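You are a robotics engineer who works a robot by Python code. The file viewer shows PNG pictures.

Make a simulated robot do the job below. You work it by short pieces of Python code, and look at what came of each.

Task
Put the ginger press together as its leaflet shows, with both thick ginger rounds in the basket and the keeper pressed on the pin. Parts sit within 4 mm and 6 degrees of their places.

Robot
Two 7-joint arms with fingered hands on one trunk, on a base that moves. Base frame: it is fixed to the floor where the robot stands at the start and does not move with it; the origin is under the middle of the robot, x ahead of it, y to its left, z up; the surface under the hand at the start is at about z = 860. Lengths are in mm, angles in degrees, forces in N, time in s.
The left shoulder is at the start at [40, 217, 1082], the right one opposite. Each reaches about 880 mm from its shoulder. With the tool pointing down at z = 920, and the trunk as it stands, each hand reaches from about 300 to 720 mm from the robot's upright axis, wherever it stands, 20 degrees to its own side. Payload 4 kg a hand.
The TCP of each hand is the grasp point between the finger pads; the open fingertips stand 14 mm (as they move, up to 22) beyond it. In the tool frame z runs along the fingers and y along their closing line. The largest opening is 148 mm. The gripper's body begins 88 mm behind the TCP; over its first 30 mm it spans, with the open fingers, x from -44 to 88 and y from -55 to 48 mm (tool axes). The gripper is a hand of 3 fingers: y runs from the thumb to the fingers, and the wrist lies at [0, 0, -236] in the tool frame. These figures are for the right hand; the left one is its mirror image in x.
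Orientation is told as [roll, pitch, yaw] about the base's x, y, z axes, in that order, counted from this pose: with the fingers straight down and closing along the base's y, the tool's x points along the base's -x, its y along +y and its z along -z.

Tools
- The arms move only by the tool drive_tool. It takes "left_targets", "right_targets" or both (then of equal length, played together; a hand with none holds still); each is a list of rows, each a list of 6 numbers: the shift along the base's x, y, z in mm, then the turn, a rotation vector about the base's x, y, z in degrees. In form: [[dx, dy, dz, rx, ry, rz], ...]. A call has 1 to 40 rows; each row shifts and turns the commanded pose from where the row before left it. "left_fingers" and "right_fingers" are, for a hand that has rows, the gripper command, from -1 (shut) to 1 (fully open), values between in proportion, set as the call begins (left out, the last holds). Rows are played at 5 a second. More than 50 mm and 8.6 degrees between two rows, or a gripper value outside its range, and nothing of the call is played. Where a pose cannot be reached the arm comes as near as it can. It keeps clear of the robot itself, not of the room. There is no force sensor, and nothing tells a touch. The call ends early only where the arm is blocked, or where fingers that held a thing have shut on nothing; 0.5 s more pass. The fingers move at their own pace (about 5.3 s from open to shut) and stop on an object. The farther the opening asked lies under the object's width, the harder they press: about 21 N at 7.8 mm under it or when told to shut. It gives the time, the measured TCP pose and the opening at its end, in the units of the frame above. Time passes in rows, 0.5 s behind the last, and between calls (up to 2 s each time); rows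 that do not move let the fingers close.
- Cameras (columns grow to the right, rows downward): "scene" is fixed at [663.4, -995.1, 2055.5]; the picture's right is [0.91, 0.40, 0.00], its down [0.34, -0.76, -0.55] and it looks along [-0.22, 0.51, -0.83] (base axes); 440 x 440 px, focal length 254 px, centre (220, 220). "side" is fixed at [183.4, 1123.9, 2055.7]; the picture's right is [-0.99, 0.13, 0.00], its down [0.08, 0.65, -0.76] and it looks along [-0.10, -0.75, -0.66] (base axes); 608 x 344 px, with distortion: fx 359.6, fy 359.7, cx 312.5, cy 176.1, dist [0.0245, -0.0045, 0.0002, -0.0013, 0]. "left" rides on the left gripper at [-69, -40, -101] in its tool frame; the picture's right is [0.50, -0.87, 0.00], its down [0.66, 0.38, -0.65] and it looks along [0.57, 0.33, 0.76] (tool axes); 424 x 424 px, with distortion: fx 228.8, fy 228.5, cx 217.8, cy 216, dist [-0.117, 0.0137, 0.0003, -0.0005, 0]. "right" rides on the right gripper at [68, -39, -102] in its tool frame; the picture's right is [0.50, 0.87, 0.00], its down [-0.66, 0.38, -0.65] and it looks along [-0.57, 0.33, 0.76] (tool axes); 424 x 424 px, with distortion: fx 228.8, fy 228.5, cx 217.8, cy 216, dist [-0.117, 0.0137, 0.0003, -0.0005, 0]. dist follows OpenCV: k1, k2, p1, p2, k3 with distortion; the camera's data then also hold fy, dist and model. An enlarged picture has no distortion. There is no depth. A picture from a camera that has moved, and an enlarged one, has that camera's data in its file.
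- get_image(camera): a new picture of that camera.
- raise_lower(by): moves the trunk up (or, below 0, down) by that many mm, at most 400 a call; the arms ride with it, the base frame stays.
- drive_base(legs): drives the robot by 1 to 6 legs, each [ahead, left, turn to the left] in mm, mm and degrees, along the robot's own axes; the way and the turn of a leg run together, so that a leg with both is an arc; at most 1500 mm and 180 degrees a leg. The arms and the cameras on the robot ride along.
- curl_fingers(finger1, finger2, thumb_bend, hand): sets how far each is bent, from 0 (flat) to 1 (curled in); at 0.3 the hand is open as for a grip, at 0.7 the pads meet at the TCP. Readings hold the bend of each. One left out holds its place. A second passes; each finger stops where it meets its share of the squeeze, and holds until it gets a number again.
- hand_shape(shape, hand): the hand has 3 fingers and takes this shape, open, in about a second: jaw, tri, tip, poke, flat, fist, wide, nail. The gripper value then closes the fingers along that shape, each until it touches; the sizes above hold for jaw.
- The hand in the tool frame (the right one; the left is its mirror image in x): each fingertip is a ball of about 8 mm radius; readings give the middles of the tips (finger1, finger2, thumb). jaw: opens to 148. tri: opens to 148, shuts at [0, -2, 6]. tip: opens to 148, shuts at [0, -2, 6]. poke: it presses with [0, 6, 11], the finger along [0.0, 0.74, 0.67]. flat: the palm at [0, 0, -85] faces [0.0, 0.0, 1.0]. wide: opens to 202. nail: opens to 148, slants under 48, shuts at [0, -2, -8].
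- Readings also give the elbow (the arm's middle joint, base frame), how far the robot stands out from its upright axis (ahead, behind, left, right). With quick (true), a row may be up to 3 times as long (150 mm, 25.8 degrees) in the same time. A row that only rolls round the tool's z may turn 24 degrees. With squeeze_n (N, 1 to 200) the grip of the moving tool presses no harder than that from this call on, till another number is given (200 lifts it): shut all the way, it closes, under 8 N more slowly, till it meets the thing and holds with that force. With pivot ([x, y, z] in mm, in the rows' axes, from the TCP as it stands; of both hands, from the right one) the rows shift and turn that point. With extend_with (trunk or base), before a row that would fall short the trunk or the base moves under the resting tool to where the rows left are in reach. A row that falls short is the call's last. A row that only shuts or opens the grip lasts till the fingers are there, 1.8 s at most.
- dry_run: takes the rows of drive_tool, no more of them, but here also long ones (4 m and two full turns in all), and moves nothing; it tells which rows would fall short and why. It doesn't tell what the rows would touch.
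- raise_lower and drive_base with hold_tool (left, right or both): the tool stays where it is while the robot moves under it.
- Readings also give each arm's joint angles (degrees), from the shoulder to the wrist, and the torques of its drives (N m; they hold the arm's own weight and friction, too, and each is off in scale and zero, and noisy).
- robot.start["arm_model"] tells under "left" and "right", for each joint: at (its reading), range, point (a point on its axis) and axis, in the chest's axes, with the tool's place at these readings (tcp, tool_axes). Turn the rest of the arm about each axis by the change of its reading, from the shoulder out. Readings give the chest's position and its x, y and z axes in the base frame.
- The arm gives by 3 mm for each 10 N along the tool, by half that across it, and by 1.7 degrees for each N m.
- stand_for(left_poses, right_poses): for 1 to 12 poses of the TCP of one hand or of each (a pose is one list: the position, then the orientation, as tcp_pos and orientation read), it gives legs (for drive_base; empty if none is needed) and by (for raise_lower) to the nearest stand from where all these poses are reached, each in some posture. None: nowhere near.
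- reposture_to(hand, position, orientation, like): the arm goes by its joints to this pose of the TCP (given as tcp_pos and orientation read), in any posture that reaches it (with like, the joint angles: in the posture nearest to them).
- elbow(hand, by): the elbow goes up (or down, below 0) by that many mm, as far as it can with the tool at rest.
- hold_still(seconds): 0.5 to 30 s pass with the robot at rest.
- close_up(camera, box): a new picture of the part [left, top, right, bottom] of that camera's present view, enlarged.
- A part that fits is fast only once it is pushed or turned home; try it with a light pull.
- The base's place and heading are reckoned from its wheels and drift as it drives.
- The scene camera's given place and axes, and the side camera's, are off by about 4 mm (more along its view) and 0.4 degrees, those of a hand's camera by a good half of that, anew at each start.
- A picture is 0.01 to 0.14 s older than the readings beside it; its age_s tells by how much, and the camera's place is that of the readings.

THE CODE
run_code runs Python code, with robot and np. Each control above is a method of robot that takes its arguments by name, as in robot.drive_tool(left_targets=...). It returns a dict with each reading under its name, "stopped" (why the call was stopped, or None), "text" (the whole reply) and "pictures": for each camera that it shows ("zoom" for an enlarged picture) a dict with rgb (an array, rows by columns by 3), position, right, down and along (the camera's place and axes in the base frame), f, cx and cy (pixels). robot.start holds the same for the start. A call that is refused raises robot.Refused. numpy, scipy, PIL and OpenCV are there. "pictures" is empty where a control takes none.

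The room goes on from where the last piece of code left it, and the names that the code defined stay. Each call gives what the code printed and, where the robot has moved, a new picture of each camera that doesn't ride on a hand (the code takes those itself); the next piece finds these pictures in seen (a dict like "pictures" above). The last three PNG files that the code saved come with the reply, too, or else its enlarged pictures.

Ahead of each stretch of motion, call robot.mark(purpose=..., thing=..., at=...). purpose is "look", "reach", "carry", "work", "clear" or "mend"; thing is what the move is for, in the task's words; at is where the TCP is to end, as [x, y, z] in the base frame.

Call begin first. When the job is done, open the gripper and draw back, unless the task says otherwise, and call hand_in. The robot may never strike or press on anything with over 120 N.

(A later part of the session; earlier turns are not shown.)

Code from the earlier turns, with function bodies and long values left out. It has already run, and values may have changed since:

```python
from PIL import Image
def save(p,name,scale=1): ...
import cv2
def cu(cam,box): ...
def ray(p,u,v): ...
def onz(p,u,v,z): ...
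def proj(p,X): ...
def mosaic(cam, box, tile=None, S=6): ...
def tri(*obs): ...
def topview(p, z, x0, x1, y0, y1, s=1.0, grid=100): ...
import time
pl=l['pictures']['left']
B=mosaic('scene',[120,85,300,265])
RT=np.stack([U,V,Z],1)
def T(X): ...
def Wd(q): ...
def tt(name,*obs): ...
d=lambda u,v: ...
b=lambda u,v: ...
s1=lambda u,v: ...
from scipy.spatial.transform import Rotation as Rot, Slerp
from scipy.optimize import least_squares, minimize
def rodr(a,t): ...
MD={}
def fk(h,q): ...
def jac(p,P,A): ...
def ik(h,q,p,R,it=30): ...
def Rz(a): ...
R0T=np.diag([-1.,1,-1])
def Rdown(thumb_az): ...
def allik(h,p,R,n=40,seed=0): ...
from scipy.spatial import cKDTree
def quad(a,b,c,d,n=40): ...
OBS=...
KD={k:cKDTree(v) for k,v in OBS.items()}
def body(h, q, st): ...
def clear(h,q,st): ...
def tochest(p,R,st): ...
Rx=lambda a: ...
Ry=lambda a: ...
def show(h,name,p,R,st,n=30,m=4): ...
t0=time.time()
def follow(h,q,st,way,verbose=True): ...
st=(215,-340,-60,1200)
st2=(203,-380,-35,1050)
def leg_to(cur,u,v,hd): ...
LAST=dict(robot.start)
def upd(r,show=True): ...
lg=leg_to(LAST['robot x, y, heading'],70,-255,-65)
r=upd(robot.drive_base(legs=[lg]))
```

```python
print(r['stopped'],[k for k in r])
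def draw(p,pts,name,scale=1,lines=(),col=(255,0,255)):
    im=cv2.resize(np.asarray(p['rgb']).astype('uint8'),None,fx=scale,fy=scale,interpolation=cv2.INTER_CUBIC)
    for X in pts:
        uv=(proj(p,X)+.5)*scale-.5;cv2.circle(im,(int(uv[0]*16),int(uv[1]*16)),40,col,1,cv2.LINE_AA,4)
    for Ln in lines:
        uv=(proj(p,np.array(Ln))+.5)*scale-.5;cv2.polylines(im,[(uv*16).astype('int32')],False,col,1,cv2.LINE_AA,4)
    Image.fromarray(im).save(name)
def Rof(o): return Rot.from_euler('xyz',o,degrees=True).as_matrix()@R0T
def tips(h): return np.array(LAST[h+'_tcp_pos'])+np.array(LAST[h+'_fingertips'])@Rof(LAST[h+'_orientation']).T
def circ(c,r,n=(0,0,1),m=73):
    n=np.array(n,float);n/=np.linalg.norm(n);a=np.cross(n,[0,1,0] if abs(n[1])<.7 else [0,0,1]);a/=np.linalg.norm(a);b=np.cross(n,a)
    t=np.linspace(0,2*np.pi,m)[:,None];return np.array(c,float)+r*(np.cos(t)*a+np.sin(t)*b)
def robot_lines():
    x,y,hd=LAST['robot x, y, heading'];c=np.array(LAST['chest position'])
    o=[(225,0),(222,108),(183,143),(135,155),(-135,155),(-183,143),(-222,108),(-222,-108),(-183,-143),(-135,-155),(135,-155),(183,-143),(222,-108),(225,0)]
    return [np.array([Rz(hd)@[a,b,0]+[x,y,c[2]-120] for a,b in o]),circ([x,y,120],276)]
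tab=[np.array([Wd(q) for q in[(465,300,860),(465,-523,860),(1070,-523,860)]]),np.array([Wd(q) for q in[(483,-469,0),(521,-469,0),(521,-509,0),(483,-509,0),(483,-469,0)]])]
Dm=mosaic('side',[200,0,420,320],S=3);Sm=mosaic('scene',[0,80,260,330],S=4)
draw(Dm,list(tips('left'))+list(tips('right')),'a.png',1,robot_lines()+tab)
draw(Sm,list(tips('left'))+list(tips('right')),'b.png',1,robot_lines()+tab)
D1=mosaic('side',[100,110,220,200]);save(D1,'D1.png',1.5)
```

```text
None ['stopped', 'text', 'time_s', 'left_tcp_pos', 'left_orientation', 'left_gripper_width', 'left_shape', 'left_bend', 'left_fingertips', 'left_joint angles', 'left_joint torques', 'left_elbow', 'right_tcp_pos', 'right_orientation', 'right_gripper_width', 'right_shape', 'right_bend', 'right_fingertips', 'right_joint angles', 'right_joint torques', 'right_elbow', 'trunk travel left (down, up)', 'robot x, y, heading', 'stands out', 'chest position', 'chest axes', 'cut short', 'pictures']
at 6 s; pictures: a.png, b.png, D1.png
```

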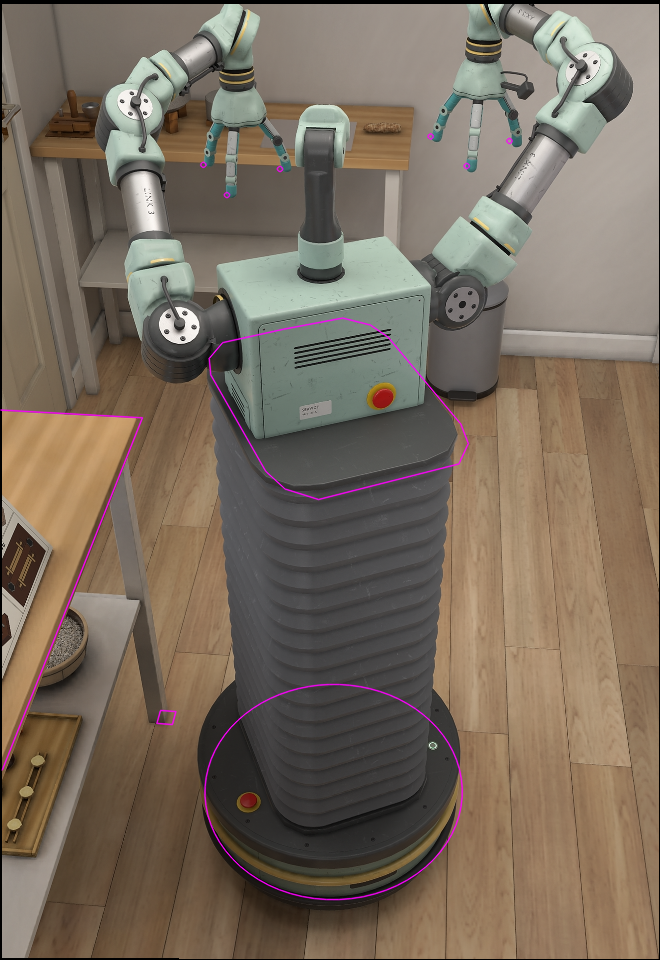

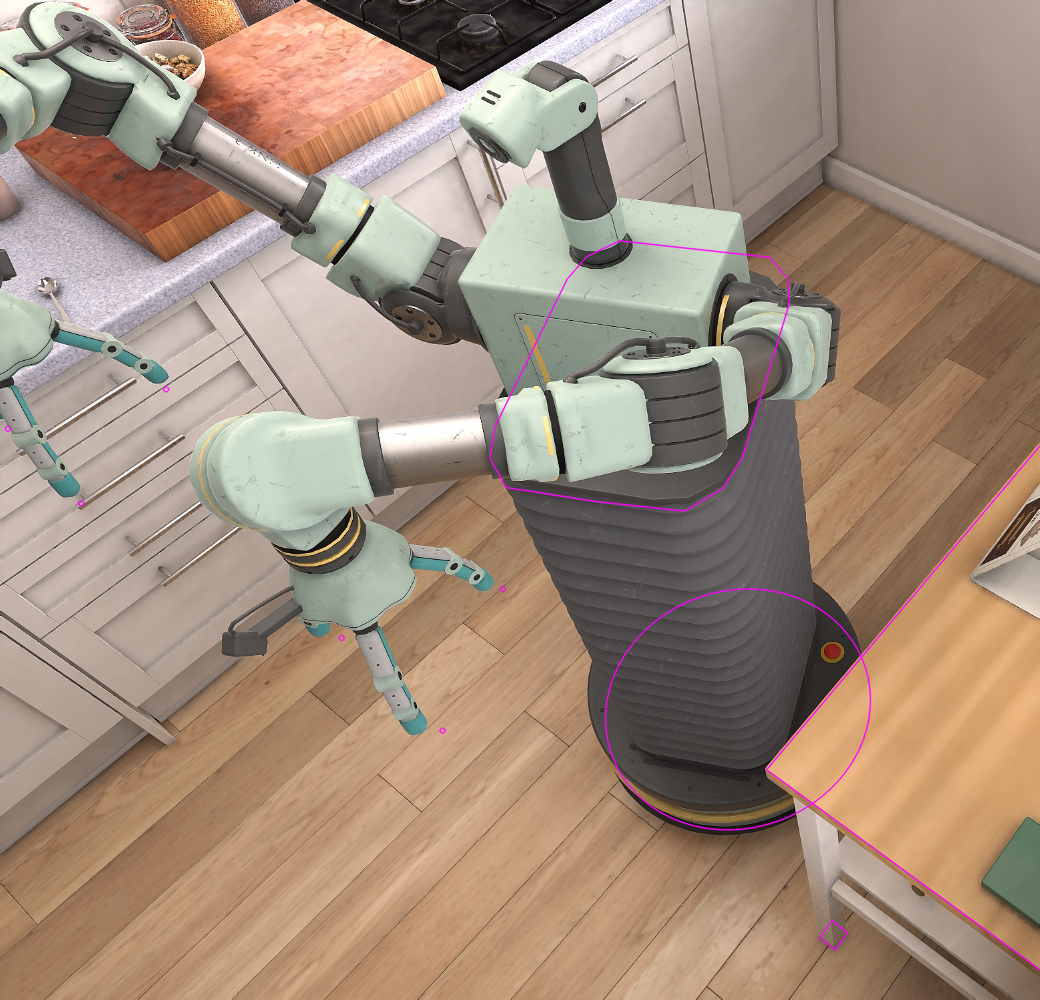

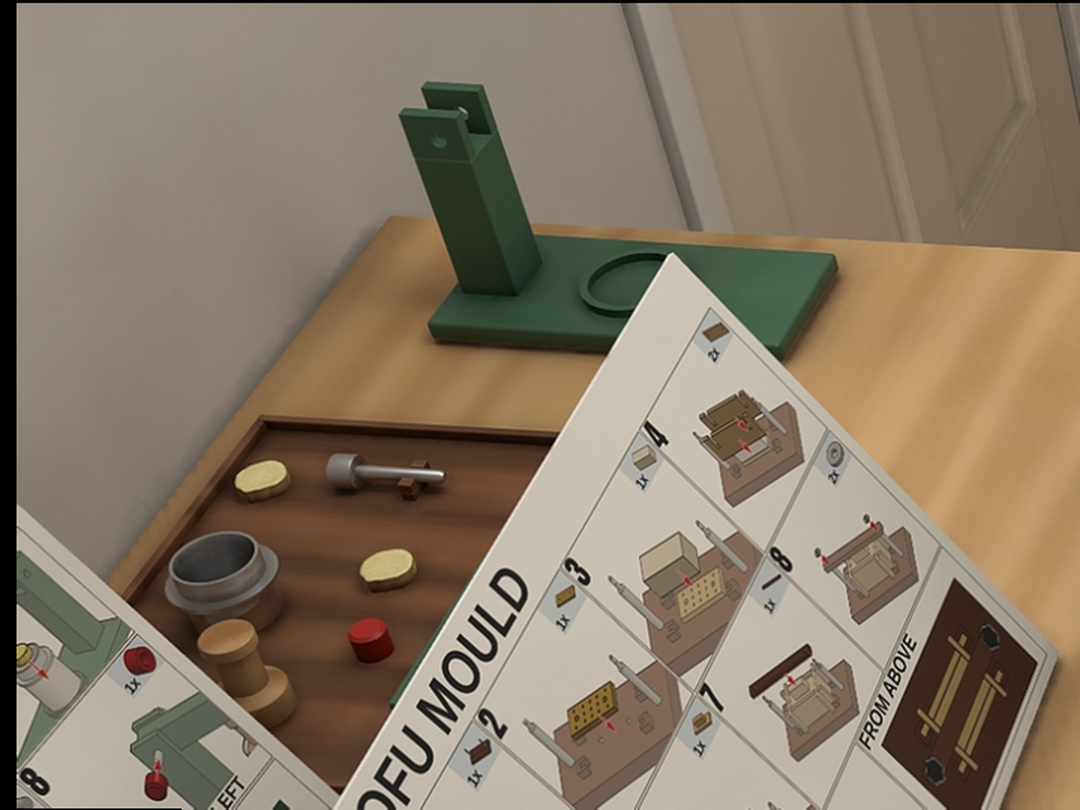

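```python
TP=np.vstack([tips('left'),tips('right')]);print(proj(Sm,TP).round(),proj(Dm,TP).round())
ob=[(Sm,0,(415,722)),(Sm,1,(482,581)),(Sm,2,(317,626)),(Sm,3,(155,373)),(Sm,4,(66,486))]
c0=np.r_[LAST['robot x, y, heading'][:2],0]
def res(x): return np.concatenate([proj(p,Rz(x[2])@(TP[i]-c0)+c0+[x[0],x[1],0])-uv for p,i,uv in ob])
s=least_squares(res,[0,0,0]);print(s.x,s.fun.round(1))
print(proj(Dm,(TP-c0)@Rz(s.x[2]).T+c0+[s.x[0],s.x[1],0]).round())
cur=np.array(LAST['robot x, y, heading'])+s.x;print(cur,T([cur[0],cur[1],0]),cur[2]+12.6)
# check at the start pose
st0=robot.start
for h in('left','right'):
    X=np.array(st0[h+'_tcp_pos'])+np.array(st0[h+'_fingertips'])@Rof(st0[h+'_orientation']).T
    print((proj(B,X)*1.2).round())
```

```text
[[442. 730.]
 [503. 589.]
 [341. 638.]
 [166. 389.]
 [ 81. 503.]
 [  8. 428.]] [[203. 164.]
 [226. 195.]
 [280. 169.]
 [466. 166.]
 [430. 136.]
 [509. 141.]]
[-12.42651013   1.92184323  -1.56039258] [-1.5 -1.7 -1.9 -0.   1.6 -0.1  0.8  2.6  1.1  0.6]
[[218. 163.]
 [240. 194.]
 [294. 168.]
 [480. 167.]
 [446. 137.]
 [525. 142.]]
[   3.27348987 -260.57815677  -76.96039258] [  60.  -253.6    0. ] -64.36039257791276
[[1177.  583.]
 [ 990.  527.]
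 [1029.  669.]]
[[579. 802.]
 [789. 876.]
 [594. 991.]]
at 6 s; pictures: none, as the robot has not moved
```

```python
lg=leg_to(cur,224,-318,cur[2]+12.6);print(lg)
r=upd(robot.drive_base(legs=[lg]))
Dm=mosaic('side',[170,0,390,320],S=3);Sm=mosaic('scene',[20,80,280,330],S=4)
draw(Dm,list(tips('left'))+list(tips('right')),'a.png',1,robot_lines()+tab)
draw(Sm,list(tips('left'))+list(tips('right')),'b.png',1,robot_lines()+tab)
save(cu('left',[0,0,424,424]),'c.png',2)
```

```text
[129.01696758238248, 119.94580019142609, 0.0]
time_s: 12.7
left_tcp_pos: [268.9, -849.8, 1269.9]
left_orientation: [0.0, 0.1, -75.2]
left_gripper_width: 147.9
left_shape: jaw
left_bend: [0.3, 0.3, 0.3]
left_fingertips: [[-70.6, 40.9, 5.9], [71.4, 40.9, 6.3], [0.0, -82.7, 5.8]]
left_joint angles: [125.6, 1.4, -99.7, 60.1, -99.0, 125.3, -75.1]
left_joint torques: [24.21, 1.89, 3.4, -2.19, 0.14, 0.04, 0.07]
left_elbow: [440.3, -635.6, 1440.8]
right_tcp_pos: [-142.7, -809.4, 1315.2]
right_orientation: [0.1, 0.2, -75.2]
right_gripper_width: 148.1
right_shape: jaw
right_bend: [0.3, 0.3, 0.3]
right_fingertips: [[71.0, 41.1, 6.2], [-71.8, 40.9, 5.3], [-0.3, -81.6, 5.6]]
right_joint angles: [-3.6, 137.2, 17.0, 92.6, -81.9, 118.1, 64.5]
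right_joint torques: [7.23, 10.9, 4.98, -3.79, -0.04, 0.11, -0.05]
right_elbow: [-259.7, -555.9, 1502.8]
trunk travel left (down, up): [-402.0, 104.0]
robot x, y, heading: [158.9, -355.5, -75.1]
stands out: [601.0, 276.0, 276.0, 537.0]
chest position: [161.6, -360.2, 1230.7]
chest axes: [[0.256, -0.9667, -0.0038], [0.9667, 0.256, 0.0018], [-0.0008, -0.0041, 1.0]]
stopped in leg 1: the robot was blocked (the scanner: something stands in the base's way); the commanded pose is now the measured one
at 13 s; pictures: scene, side, a.png, b.png, c.png
```

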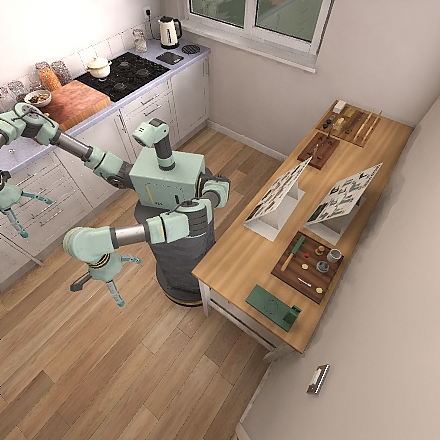

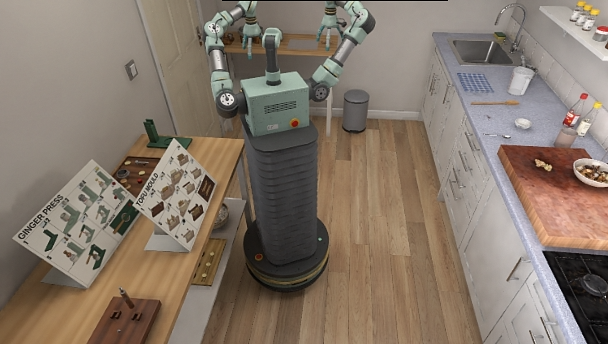

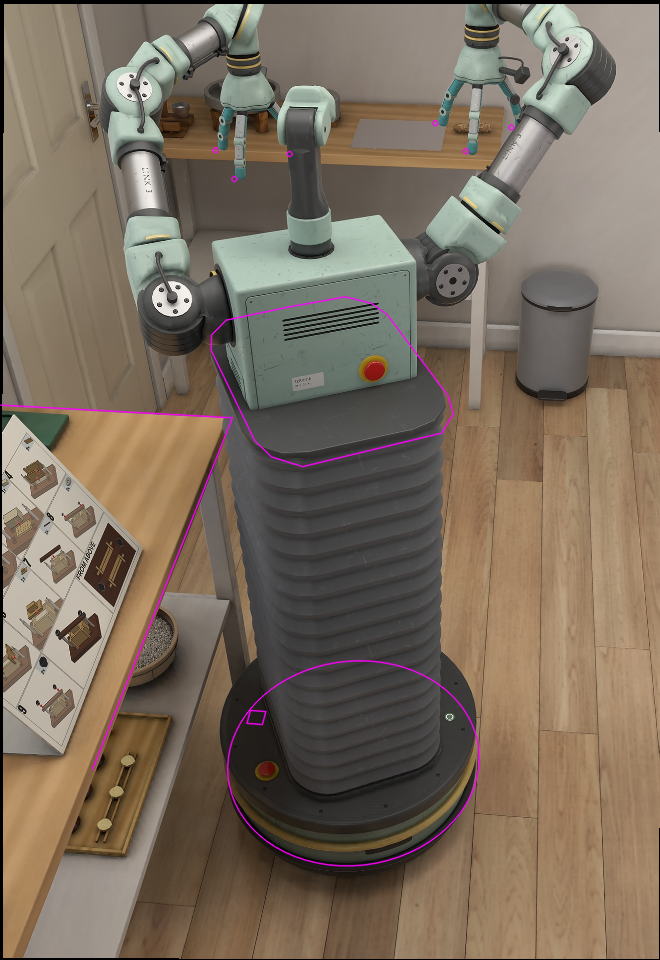

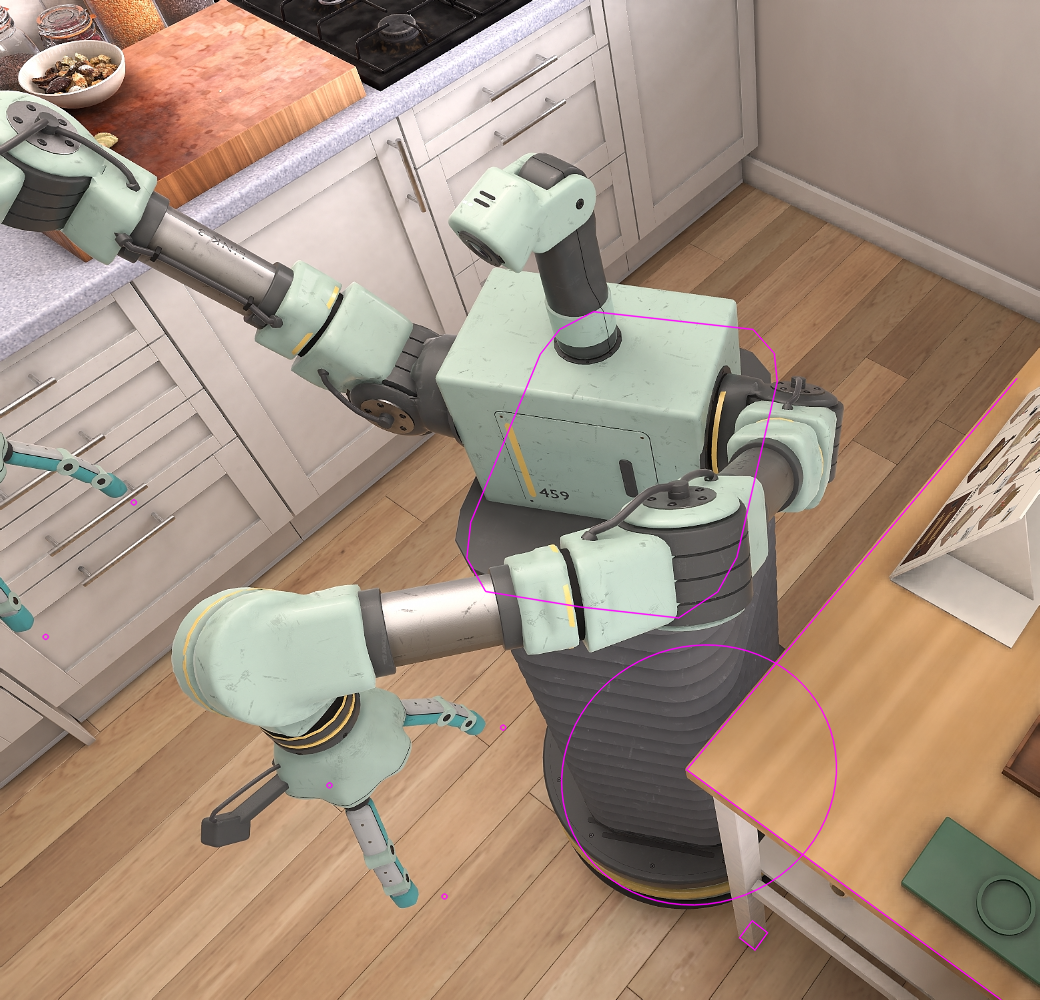

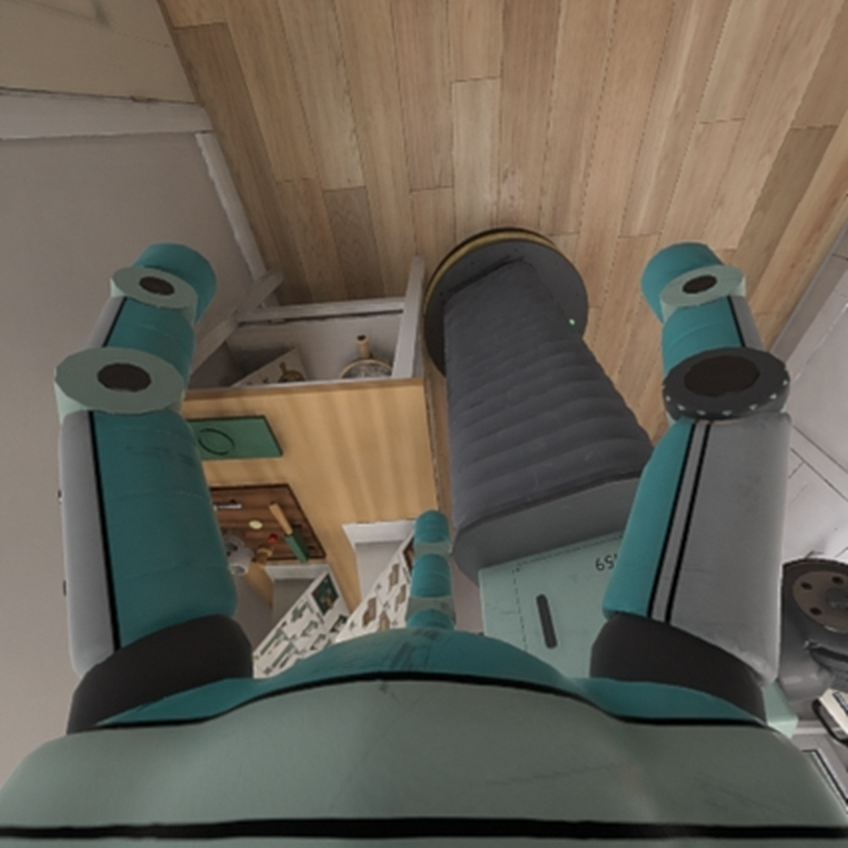

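```python
TP=np.vstack([tips('left'),tips('right')])
ob=[(Sm,0,(403,893)),(Sm,1,(471,722)),(Sm,3,(112,485)),(Sm,4,(18,620))]
c0=np.r_[LAST['robot x, y, heading'][:2],0]
s=least_squares(res,[0,0,0]);print(s.x,s.fun.round(1))
# table = G_R @ odom + G_t
G_R=RT.T@Rz(s.x[2]);G_t=RT.T@(c0+[s.x[0],s.x[1],0]-Rz(s.x[2])@c0)
def pose(h): return G_R@np.array(LAST[h+'_tcp_pos'])+G_t,G_R@Rof(LAST[h+'_orientation'])
def stance():
    c=G_R@np.array(LAST['chest position'])+G_t;ax=G_R@np.array(LAST['chest axes'][0]);hd=np.degrees(np.arctan2(ax[1],ax[0]))
    c=c-Rz(hd)@[7,-2,0];return (c[0],c[1],hd,c[2])
print(stance(),pose('left'))
CMD={h:pose(h) for h in('left','right')}
def plan(h,way,v=35,w=6.5,n=None,blend=0.35,start=None):
    # smooth path through way (list of (p,R)), corners rounded; returns poses
    P=[start or CMD[h]]+[(np.array(p,float),R) for p,R in way]
    Ls=[max(np.linalg.norm(b[0]-a[0])/v,np.degrees(Rot.from_matrix(b[1]@a[1].T).magnitude())/w,1e-3) for a,b in zip(P,P[1:])]
    S=np.r_[0,np.cumsum(Ls)];sl=Slerp(S,Rot.from_matrix([x[1] for x in P]));pp=np.array([x[0] for x in P])
    lin=lambda s:np.array([np.interp(s,S,pp[:,k]) for k in range(3)])
    def at(s):
        for i in range(1,len(P)-1):
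            b=blend*min(Ls[i-1],Ls[i])
            if abs(s-S[i])<b:
                t=(s-S[i]+b)/(2*b);wts=[(1-t)**2,2*t*(1-t),t*t];ss=[S[i]-b,S[i],S[i]+b]
                return sum(w_*lin(x) for w_,x in zip(wts,ss)),sl(ss).mean(wts).as_matrix()
        return lin(s),sl(min(s,S[-1])).as_matrix()
    if n is None: n=int(np.ceil(S[-1]))+2
    vel=np.minimum(1,np.minimum(np.arange(1,n+1),np.arange(n,0,-1))/3.)
    return [at(s) for s in np.cumsum(vel)/vel.sum()*S[-1]]
def rows_of(h,poses):
    rows=[];a=CMD[h]
    for b in poses:
        rows.append([float(x) for x in np.r_[G_R.T@(b[0]-a[0]),G_R.T@Rot.from_matrix(b[1]@a[1].T).as_rotvec(degrees=True)]]);a=b
    return rows
def gv(width): return float(np.clip(width/74-1,-1,1))
def status(h):
    p,R=pose(h)
    print(h,'t',LAST['time_s'],'tcp',p.round(1),'off',(p-CMD[h][0]).round(1),Rot.from_matrix(R@CMD[h][1].T).as_rotvec(degrees=True).round(2),'w',LAST[h+'_gripper_width'],'tips',LAST[h+'_fingertips'],'\n   q',LAST[h+'_joint angles'],'elbow',(G_R@np.array(LAST[h+'_elbow'])+G_t).round(),'tau',LAST[h+'_joint torques'],'chest',LAST['chest position'],'base',LAST['robot x, y, heading'])
def go(h,way=None,width=None,poses=None,hold=0,dry=False,**kw):
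    ex={k:kw.pop(k) for k in('squeeze_n',) if k in kw}
    if poses is None: poses=plan(h,way,**kw) if way else []
    poses=poses+[poses[-1] if poses else CMD[h]]*hold
    a={h+'_targets':rows_of(h,poses)}
    if dry: print(len(poses),robot.dry_run(**a)['text']);return
    if width is not None: a[h+'_fingers']=gv(width)
    r=upd(robot.drive_tool(**a,**ex),False);CMD[h]=poses[-1]
    known=set(robot.start)
    extra={k:v for k,v in r.items() if k not in known}
    if r['stopped'] or extra: print('!!',r['stopped'],extra)
    if 'commanded pose is now' in r['text']: CMD[h]=pose(h)
    status(h);return r
way=[('w1',(865,-520,1090),Rdown(-140)),('w2',(935,-270,1030),Rdown(-135)),('w3',(992,-45,975),Rdown(-135)),('cup',(995,-40,903),Rdown(-135)),('up',(990,-45,985),Rdown(-135)),('ring',(867,-436,990),Rdown(-135)),('ring',(867,-436,915),Rdown(-135))]
follow('left',LAST['left_joint angles'],stance(),way)
go('left',[w[1:] for w in way[:4]],dry=True)
```

```text
[-16.38032947  -4.52785969  -1.67887538] [-1.3 -3.2 -2.3  0.7  1.7  4.4  2.2  0.7]
(np.float64(219.9263548413673), np.float64(-317.1971633370852), np.float64(-64.24636801042735), np.float64(1230.7)) (array([ 419.28159044, -784.77489505, 1269.9       ]), array([[-4.33990616e-01,  9.00917072e-01, -7.57457286e-04],
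       [ 9.00915700e-01,  4.33991277e-01,  1.57239612e-03],
       [ 1.74532837e-03,  0.00000000e+00, -9.99998477e-01]]))
w1         [ 122   68 -118   87 -116  113  -96] elbow [ 792. -251. 1307.] 138 tofu tofu 138 err 0.0
w2         [ 132  102 -114   90 -151  137 -135] elbow [ 748.  -78. 1187.] 19 tofu tofu 19 err 0.0
w3         [ 123  111 -100   55 -155  125 -171] elbow [ 716.  -35. 1172.] -5 tofu tofu -1 err 0.0
cup        [ 136  113 -116   49 -152  113 -168] elbow [ 716.  -47. 1138.] -30 tofu tofu -30 err 0.0
up         [ 120  110  -97   56 -155  126 -171] elbow [ 714.  -33. 1177.] -22 tofu tofu 3 err 0.0
ring       [ 137   80 -147   99 -113   95  -84] elbow [ 787. -173. 1273.] -15 tofu tofu 94 err 0.0
ring       [ 124   78 -147   97 -108   78  -77] elbow [ 792. -191. 1262.] 93 tofu tofu 94 err 0.0
35 every row is in reach
left fingertips at the last pose, as now bent (base frame): [[1049.0, -262.0, 898.0], [970.0, -145.0, 898.0], [908.0, -272.0, 898.0]]
at 13 s; pictures: scene, side
```

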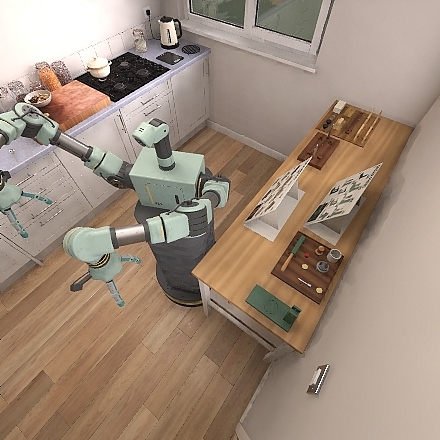

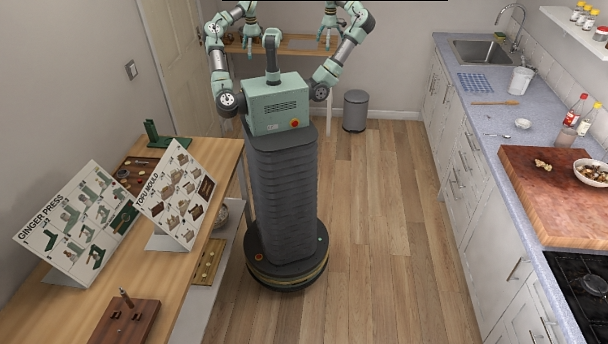

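```python
st=stance()[:3]+(1320,)
for az in(-125,-90):
  R_=Rdown(az)
  way=[('w1',(865,-520,1090),Rdown(-145)),('w2',(935,-270,1030),R_),('w3',(992,-45,975),R_),('cup',(995,-40,903),R_),('up',(990,-45,985),R_),('ring',(867,-436,990),Rdown(-160)),('ring',(867,-436,915),Rdown(-160)),('up',(867,-436,1000),Rdown(-160)),
  ('ginger2',(1012,-237,880),R_),('ring',(867,-436,960),Rdown(-160)),('plunger',(927,-52,910),R_),('ring',(867,-436,1010),Rdown(-160)),('lever',(829,-120,885),Rdown(0)),('leverp',(867,-436,1000),Rdown(-90)),
  ('pin',(964,-243,880),Rdown(120)),('pinp',(955,-525,995),Rdown(30)),('keeper',(886,-106,880),Rdown(120)),('keeperu',(886,-200,1000),Rdown(120)),('keeperp',(955,-370,990),Rx(-90)@Rdown(120))]
  q=follow('left',LAST['left_joint angles'],st,way);print()
```

```text
w1         [ 109   70 -115   89 -114  100  -93] elbow [ 798. -251. 1357.] 149 wall tofu 193 err 0.0
w2         [ 112  102 -116   89 -127  103 -105] elbow [ 743.  -68. 1290.] 79 wall tofu 115 err 0.0
w3         [ 113  109 -122   50 -117   93 -145] elbow [ 719.  -38. 1269.] 22 wall tofu 88 err 0.0
cup        [ 144  110 -147   36 -122   88 -151] elbow [ 729.  -71. 1217.] 19 wall tofu 45 err 0.0
up         [ 116  110 -118   52 -125   98 -146] elbow [ 714.  -33. 1263.] 20 wall tofu 81 err 0.0
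ring       [ 117   78 -141   97 -109   77 -102] elbow [ 793. -193. 1342.] 31 wall tofu 169 err 0.0
ring       [ 102   73 -141   91 -102   60  -96] elbow [ 798. -228. 1324.] 115 table tofu 167 err 0.0
up         [ 119   79 -142   97 -109   79 -103] elbow [ 792. -190. 1344.] 136 table tofu 169 err 0.0
ginger2    [  82   77 -142   47  -56   57 -124] elbow [ 792. -195. 1282.] 2 wall tofu 130 err 0.0
ring       [ 114   75 -146   95 -104   68  -99] elbow [ 796. -210. 1343.] 15 wall tofu 174 err 0.0
plunger    [ 115  120 -127   70 -122   86 -131] elbow [ 669.    6. 1235.] 37 leaf tofu 46 err 0.0
ring       [ 116   80 -135   98 -112   83 -104] elbow [ 791. -183. 1338.] 50 tofu tofu 164 err 0.0
lever      [ 122  134 -128  100 -144   97    9] elbow [ 600.   31. 1175.] -19 tofu tofu -19 err 0.0
leverp     [ 122   78 -146   97 -108   77  -32] elbow [ 792. -192. 1350.] -11 tofu tofu 174 err 0.0
pin        [ -51  105  -14   76  -93   25 -172] elbow [ 791. -188. 1354.] 33 wall tofu 175 err 100.7
pinp       [ -66  145  -16   65 -164  -50 -112] elbow [ 749. -423. 1415.] 16 wall tofu 261 err 222.5
keeper     [ -46  107  -52   84 -146  -23  -95] elbow [ 787. -175. 1367.] 67 wall tofu 122 err 6.7
keeperu    [ -39  130  -58  100 -141  -28  -88] elbow [ 764. -266. 1478.] 97 table tofu 121 err 0.0
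keeperp    [   8   72  -69   36  -99 -106  -74] elbow [ 751. -144. 1181.] 31 tofu tofu 31 err 0.0

w1         [ 109   70 -115   89 -114  100  -93] elbow [ 798. -251. 1357.] 149 wall tofu 193 err 0.0
w2         [ 111  102 -115   89 -126  103  -69] elbow [ 743.  -68. 1291.] 41 wall tofu 116 err 0.0
w3         [ 113  108 -122   50 -117   93 -110] elbow [ 719.  -38. 1270.] -16 wall tofu 89 err 0.0
cup        [ 144  110 -147   36 -122   88 -116] elbow [ 729.  -71. 1217.] -19 wall tofu 45 err 0.0
up         [ 116  110 -118   52 -125   98 -111] elbow [ 714.  -33. 1263.] -18 wall tofu 81 err 0.0
ring       [ 113   79 -136   97 -111   79 -102] elbow [ 793. -190. 1336.] -3 wall tofu 164 err 0.0
ring       [  99   74 -136   91 -104   62  -97] elbow [ 798. -223. 1318.] 115 table tofu 162 err 0.0
up         [ 115   79 -136   97 -111   81 -103] elbow [ 792. -187. 1338.] 136 table tofu 164 err 0.0
ginger2    [  80   78 -139   47  -59   57  -89] elbow [ 791. -192. 1281.] -36 wall tofu 128 err 0.0
ring       [ 112   76 -143   95 -106   69  -99] elbow [ 795. -207. 1338.] -22 wall tofu 170 err 0.0
plunger    [ 116  121 -127   70 -124   87  -96] elbow [ 667.    6. 1230.] 37 leaf tofu 41 err 0.0
ring       [ 114   80 -132   98 -113   84 -105] elbow [ 791. -182. 1335.] 46 tofu tofu 162 err 0.0
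lever      [ 121  133 -129  100 -142   95   11] elbow [ 604.   33. 1184.] -13 tofu tofu -13 err 0.0
leverp     [ 122   78 -146   97 -108   77  -32] elbow [ 792. -192. 1350.] -5 tofu tofu 174 err 0.0
pin        [ -51  105  -14   76  -93   25 -172] elbow [ 791. -188. 1354.] 33 wall tofu 175 err 100.7
pinp       [ -66  145  -16   65 -164  -50 -112] elbow [ 749. -423. 1415.] 16 wall tofu 261 err 222.5
keeper     [ -46  107  -52   84 -146  -23  -95] elbow [ 787. -175. 1367.] 67 wall tofu 122 err 6.7
keeperu    [ -39  130  -58  100 -141  -28  -88] elbow [ 764. -266. 1478.] 97 table tofu 121 err 0.0
keeperp    [   8   72  -69   36  -99 -106  -74] elbow [ 751. -144. 1181.] 31 tofu tofu 31 err 0.0
at 13 s; pictures: none, as the robot has not moved
```

```python
r=upd(robot.raise_lower(by=85),False)
CMD={h:pose(h) for h in('left','right')}
go('left',[((865,-520,1085),Rdown(-145))],v=42)
def totab(p,cam):
    p=dict(p);R,t=(G_R,G_t) if cam in('left','right') else (RT.T,0)
    p['raw']={k:np.array(p[k]) for k in('position','right','down','along')}
    p['position']=R@p['position']+t
    for k in('right','down','along'):p[k]=R@p[k]
    p['cam']=cam
    if cam in('left','right'):p['tcp']=pose(cam);p['tips']=np.array(LAST[cam+'_fingertips'])
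    return p
def shot(cam,box=None,S=None):
    if box is None: box={'left':[0,0,424,424],'right':[0,0,424,424],'scene':[240,225,350,335],'side':[100,110,220,200]}[cam]
    return totab(mosaic(cam,box,S=S or (3 if cam in('left','right') else 6)),cam)
H1=shot('left');save(H1,'a.png')
```

```text
!! None {"left joints allow a turn about the tool's z of": [80.0, -270.0]}
left t 18.9 tcp [ 864.4 -517.9 1090. ] off [-0.6  2.1  5. ] [-0.19 -0.25 -0.38] w 147.9 tips [[-70.6, 40.9, 5.9], [71.4, 40.9, 6.3], [0.0, -82.7, 5.8]] 
   q [109.8, 70.7, -114.9, 91.5, -114.9, 100.4, -93.1] elbow [ 799. -246. 1358.] tau [17.5, -2.88, 4.96, -0.21, 0.13, 0.11, -0.02] chest [165.2, -359.3, 1316.2] base [158.9, -355.5, -75.1]
at 19 s; pictures: scene, side, a.png
```

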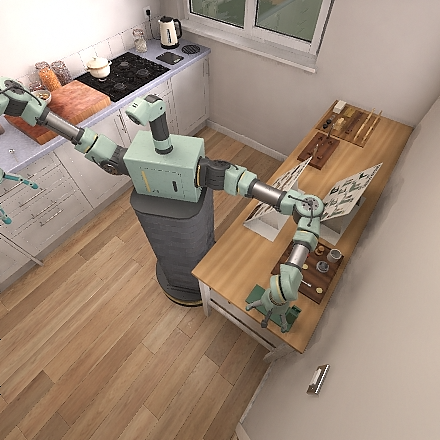

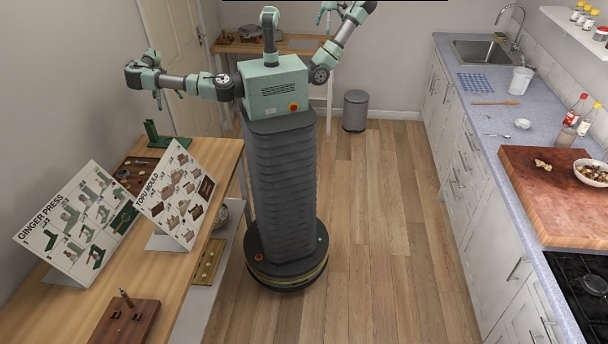

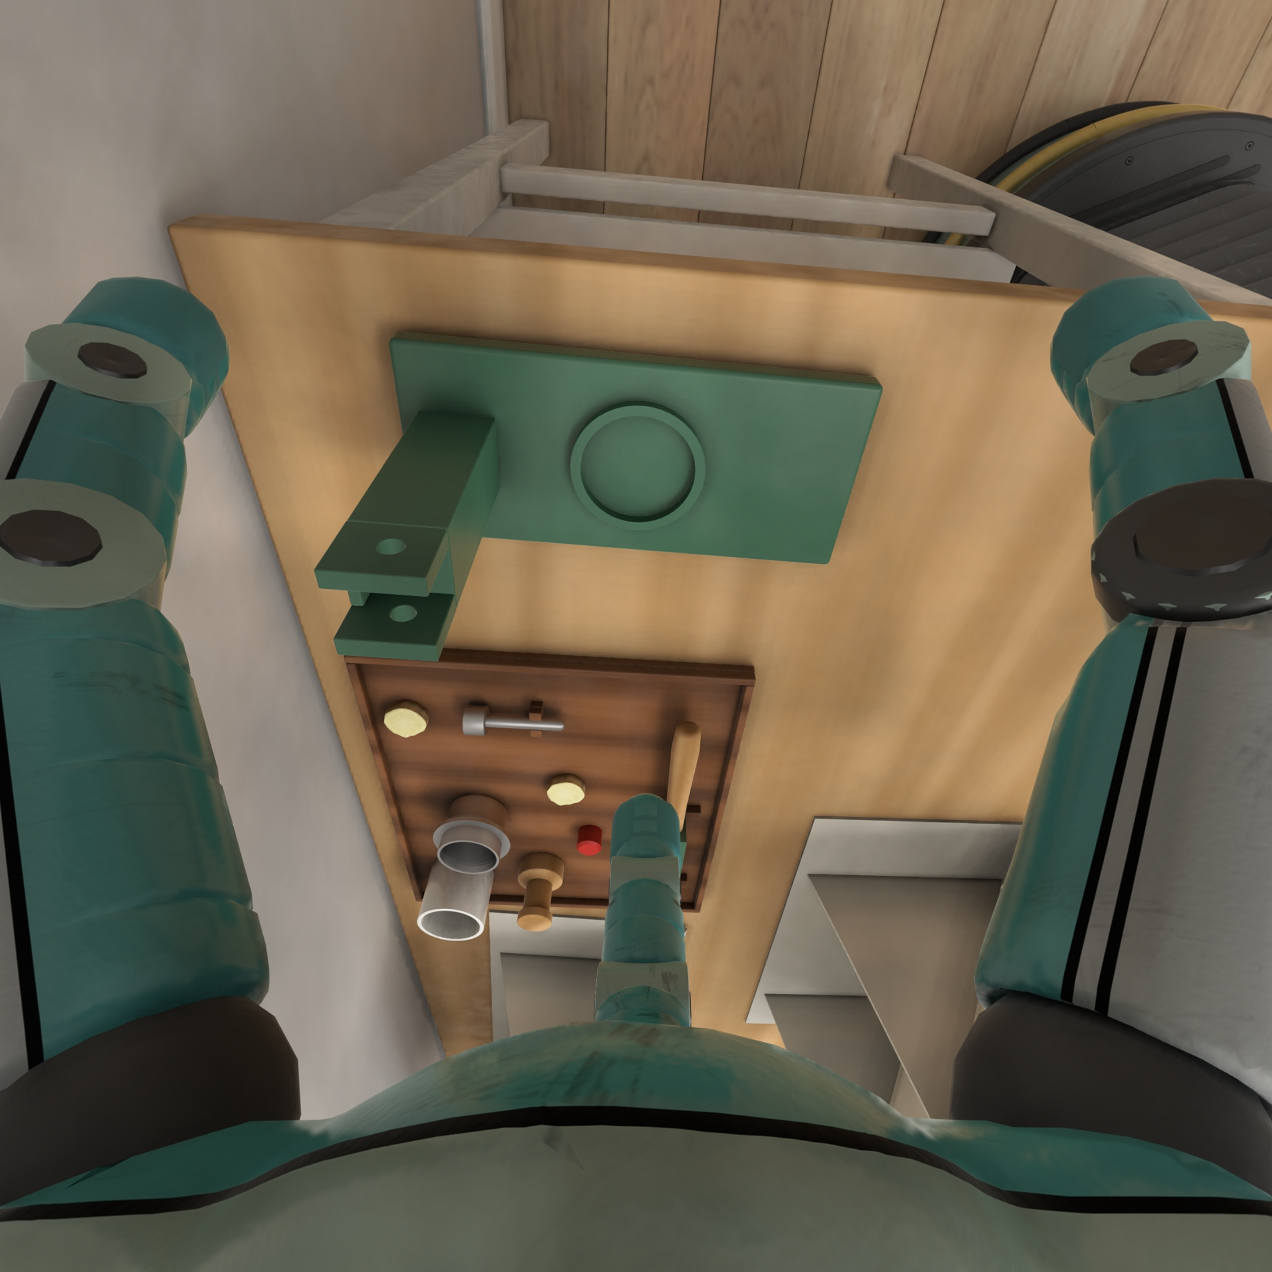

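```python
def draw(p,pts,name,scale=1,lines=(),col=(255,0,255),crop=None):
    im=cv2.resize(np.asarray(p['rgb']).astype('uint8'),None,fx=scale,fy=scale,interpolation=cv2.INTER_CUBIC)
    for X in pts:
        uv=proj(p,X)*scale-.5;cv2.circle(im,(int(uv[0]*16),int(uv[1]*16)),40,col,1,cv2.LINE_AA,4)
    for Ln in lines:
        uv=proj(p,np.array(Ln))*scale-.5;cv2.polylines(im,[(uv*16).astype('int32')],False,col,1,cv2.LINE_AA,4)
    if crop is not None:
        l,t,r_,b=[max(0,int(c*scale)) for c in crop];im=im[t:b,l:r_]
    if name: Image.fromarray(im).save(name)
    return im
def camtool(p):
    P,R=p['tcp'];return (R.T@(p['position']-P)).round(2),(R.T@np.stack([p['right'],p['down'],p['along']],1)).T.round(4)
print(camtool(H1))
H1=shot('left',[80,60,330,330],6)
go('left',[((925,-300,1040),Rdown(-130))],width=125)
H2=shot('left',[40,0,400,350],6);save(H2,'a.png',0.6)
print(camtool(H2))
```

```text
(array([ -68.43,  -41.2 , -101.82]), array([[ 0.4987, -0.8669, -0.0013],
       [ 0.654 ,  0.3772, -0.6558],
       [ 0.5689,  0.3262,  0.755 ]]))
!! None {"left joints allow a turn about the tool's z of": [70.0, -300.0]}
left t 21.3 tcp [ 925.2 -297.1 1042.1] off [0.2 2.9 2.1] [ 0.05  0.22 -0.18] w 126.8 tips [[-61.0, 35.4, 4.8], [61.5, 35.4, 6.5], [-0.7, -70.2, 5.8]] 
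   q [113.1, 100.0, -114.6, 92.5, -128.1, 107.3, -106.8] elbow [ 749.  -77. 1291.] tau [5.85, -4.41, 5.09, 0.78, 0.14, 0.12, -0.04] chest [165.3, -358.7, 1316.1] base [158.9, -355.5, -75.1]
(array([ -67.29,  -40.24, -102.37]), array([[ 0.501 , -0.8654,  0.0019],
       [ 0.654 ,  0.3774, -0.6556],
       [ 0.5667,  0.3296,  0.7551]]))
at 21 s; pictures: scene, side, a.png
```

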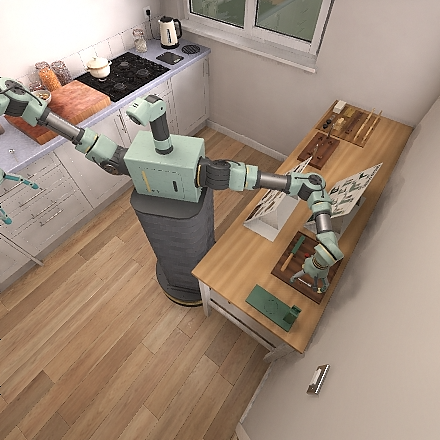

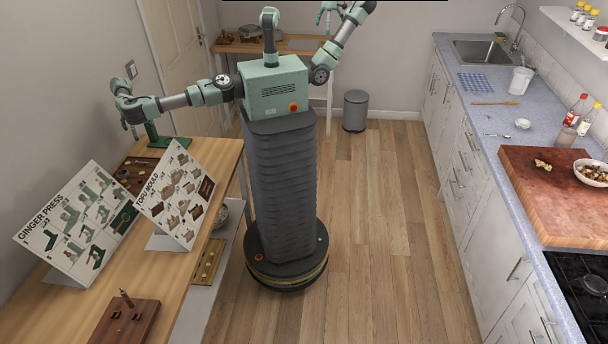

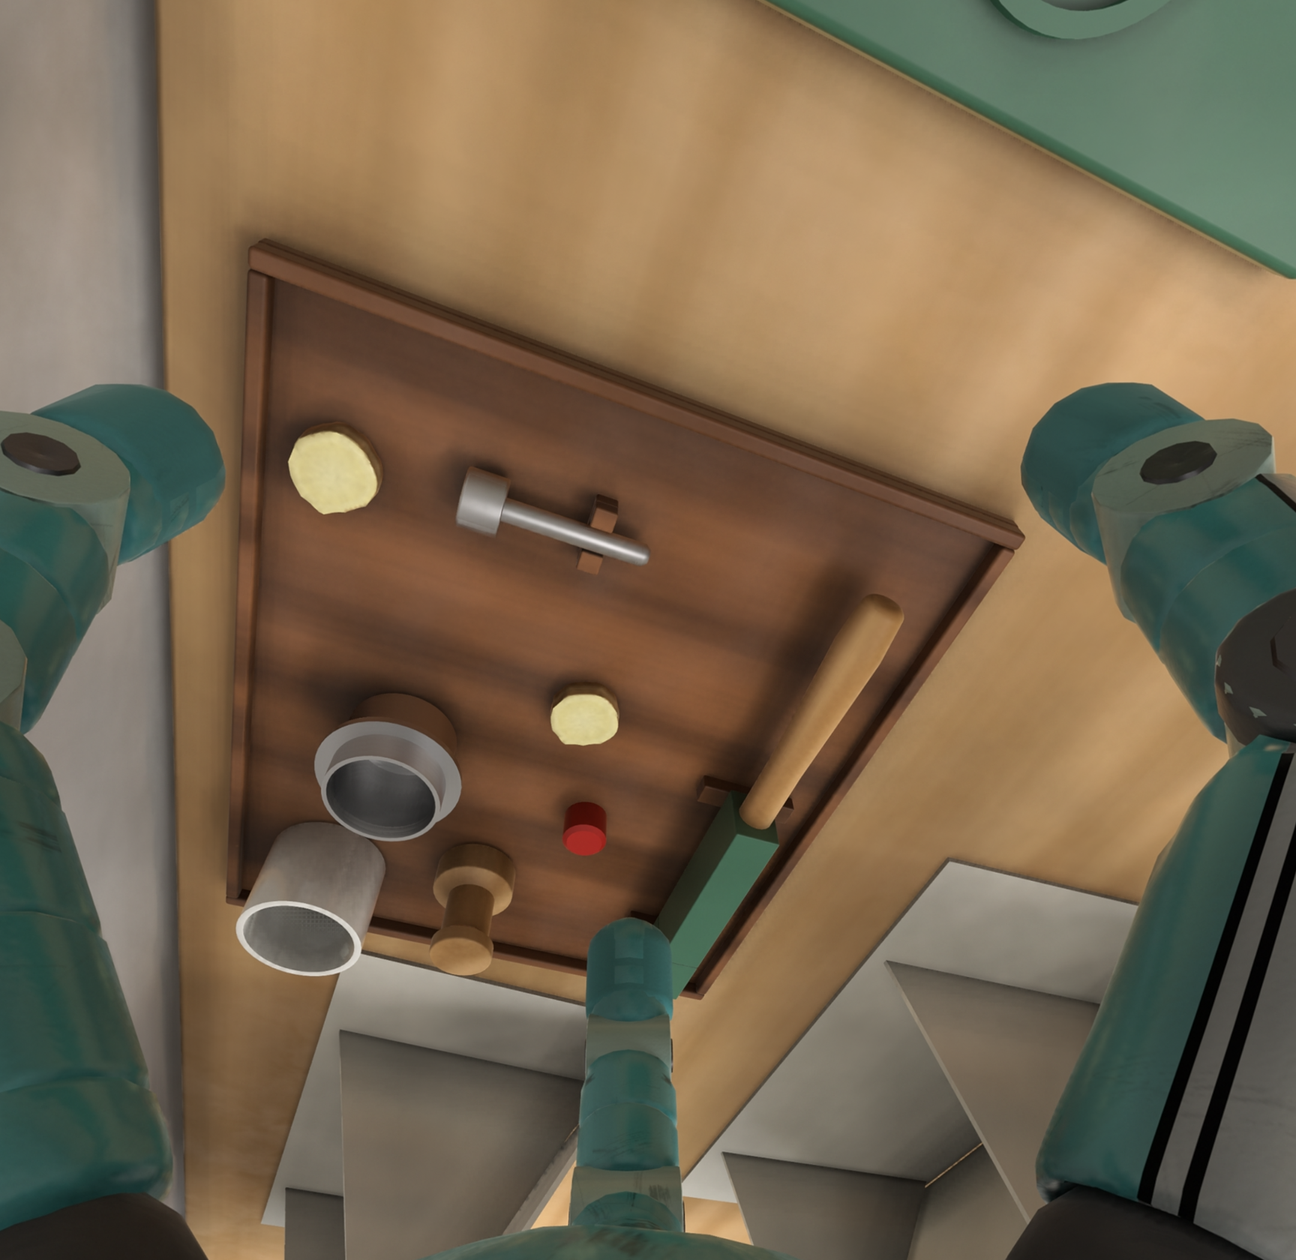

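```python
H2b=shot('left',[40,0,400,350],6)
print(camtool(H2b)[0],H2b['position'],H2['position'])
g=lambda p:cv2.cvtColor(p['rgb'],cv2.COLOR_RGB2GRAY).astype('float32')
for (x,y) in[(380,350),(1600,800),(400,1400),(1500,1350),(1200,0)]:
    print(cv2.phaseCorrelate(g(H2)[y:y+256,x:x+256],g(H2b)[y:y+256,x:x+256]))
for i in range(3):
    z=robot.close_up(camera='left',box=[100,100,200,200]);print(z['pictures']['zoom']['position'],z['pictures']['zoom']['along'])
print(z['text'],[k for k in z])
print(robot.dry_run(left_targets=[[0,0,0,0,0,0]])['text'],tips('left').round(1))
# nominal mount from the start picture
P0=np.array(robot.start['left_tcp_pos']);R0_=Rof(robot.start['left_orientation'])
print(R0_.T@(pl['position']-P0),(R0_.T@np.stack([pl['right'],pl['down'],pl['along']],1)).T)
save(H1,'a.png',1)
```

```text
[ -67.29  -40.24 -102.37] [ 951.08347079 -371.33318204 1144.3       ] [ 951.08347079 -371.33318204 1144.3       ]
((0.008601835088398957, -0.027799584432358415), 0.9782524135662243)
((0.009164180167246627, 0.006923318328034611), 1.0274214402306825)
((-0.0037818645568563625, -0.02274226175384797), 0.9747590359766036)
((-0.001615037002494546, 0.015107866492300559), 0.9644216822925955)
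((0.0036253731797017963, -0.021539148658405338), 0.8456814293167554)
[ 869.4 -544.6 1144.3] [-0.102   0.6492 -0.7537]
[ 869.4 -544.6 1144.3] [-0.102   0.6492 -0.7537]
[ 869.4 -544.6 1144.3] [-0.102   0.6492 -0.7537]
3.92 times; it has an f, cx and cy of its own ['stopped', 'text', '3.92 times; it has an f, cx and cy of its own', 'pictures']
every row is in reach
left fingertips at the last pose, as now bent (base frame): [[923.0, -492.0, 1037.0], [847.0, -397.0, 1037.0], [803.0, -510.0, 1037.0]] [[ 923.9 -492.  1037. ]
 [ 847.  -396.7 1035.8]
 [ 803.9 -511.4 1036.4]]
[ -68.09070912  -39.2809086  -102.01899603] [[ 0.49898685 -0.86657222  0.0012709 ]
 [ 0.65690005  0.37735606 -0.65285449]
 [ 0.5652497   0.32661165  0.7574877 ]]
at 21 s; pictures: scene, side, a.png
```

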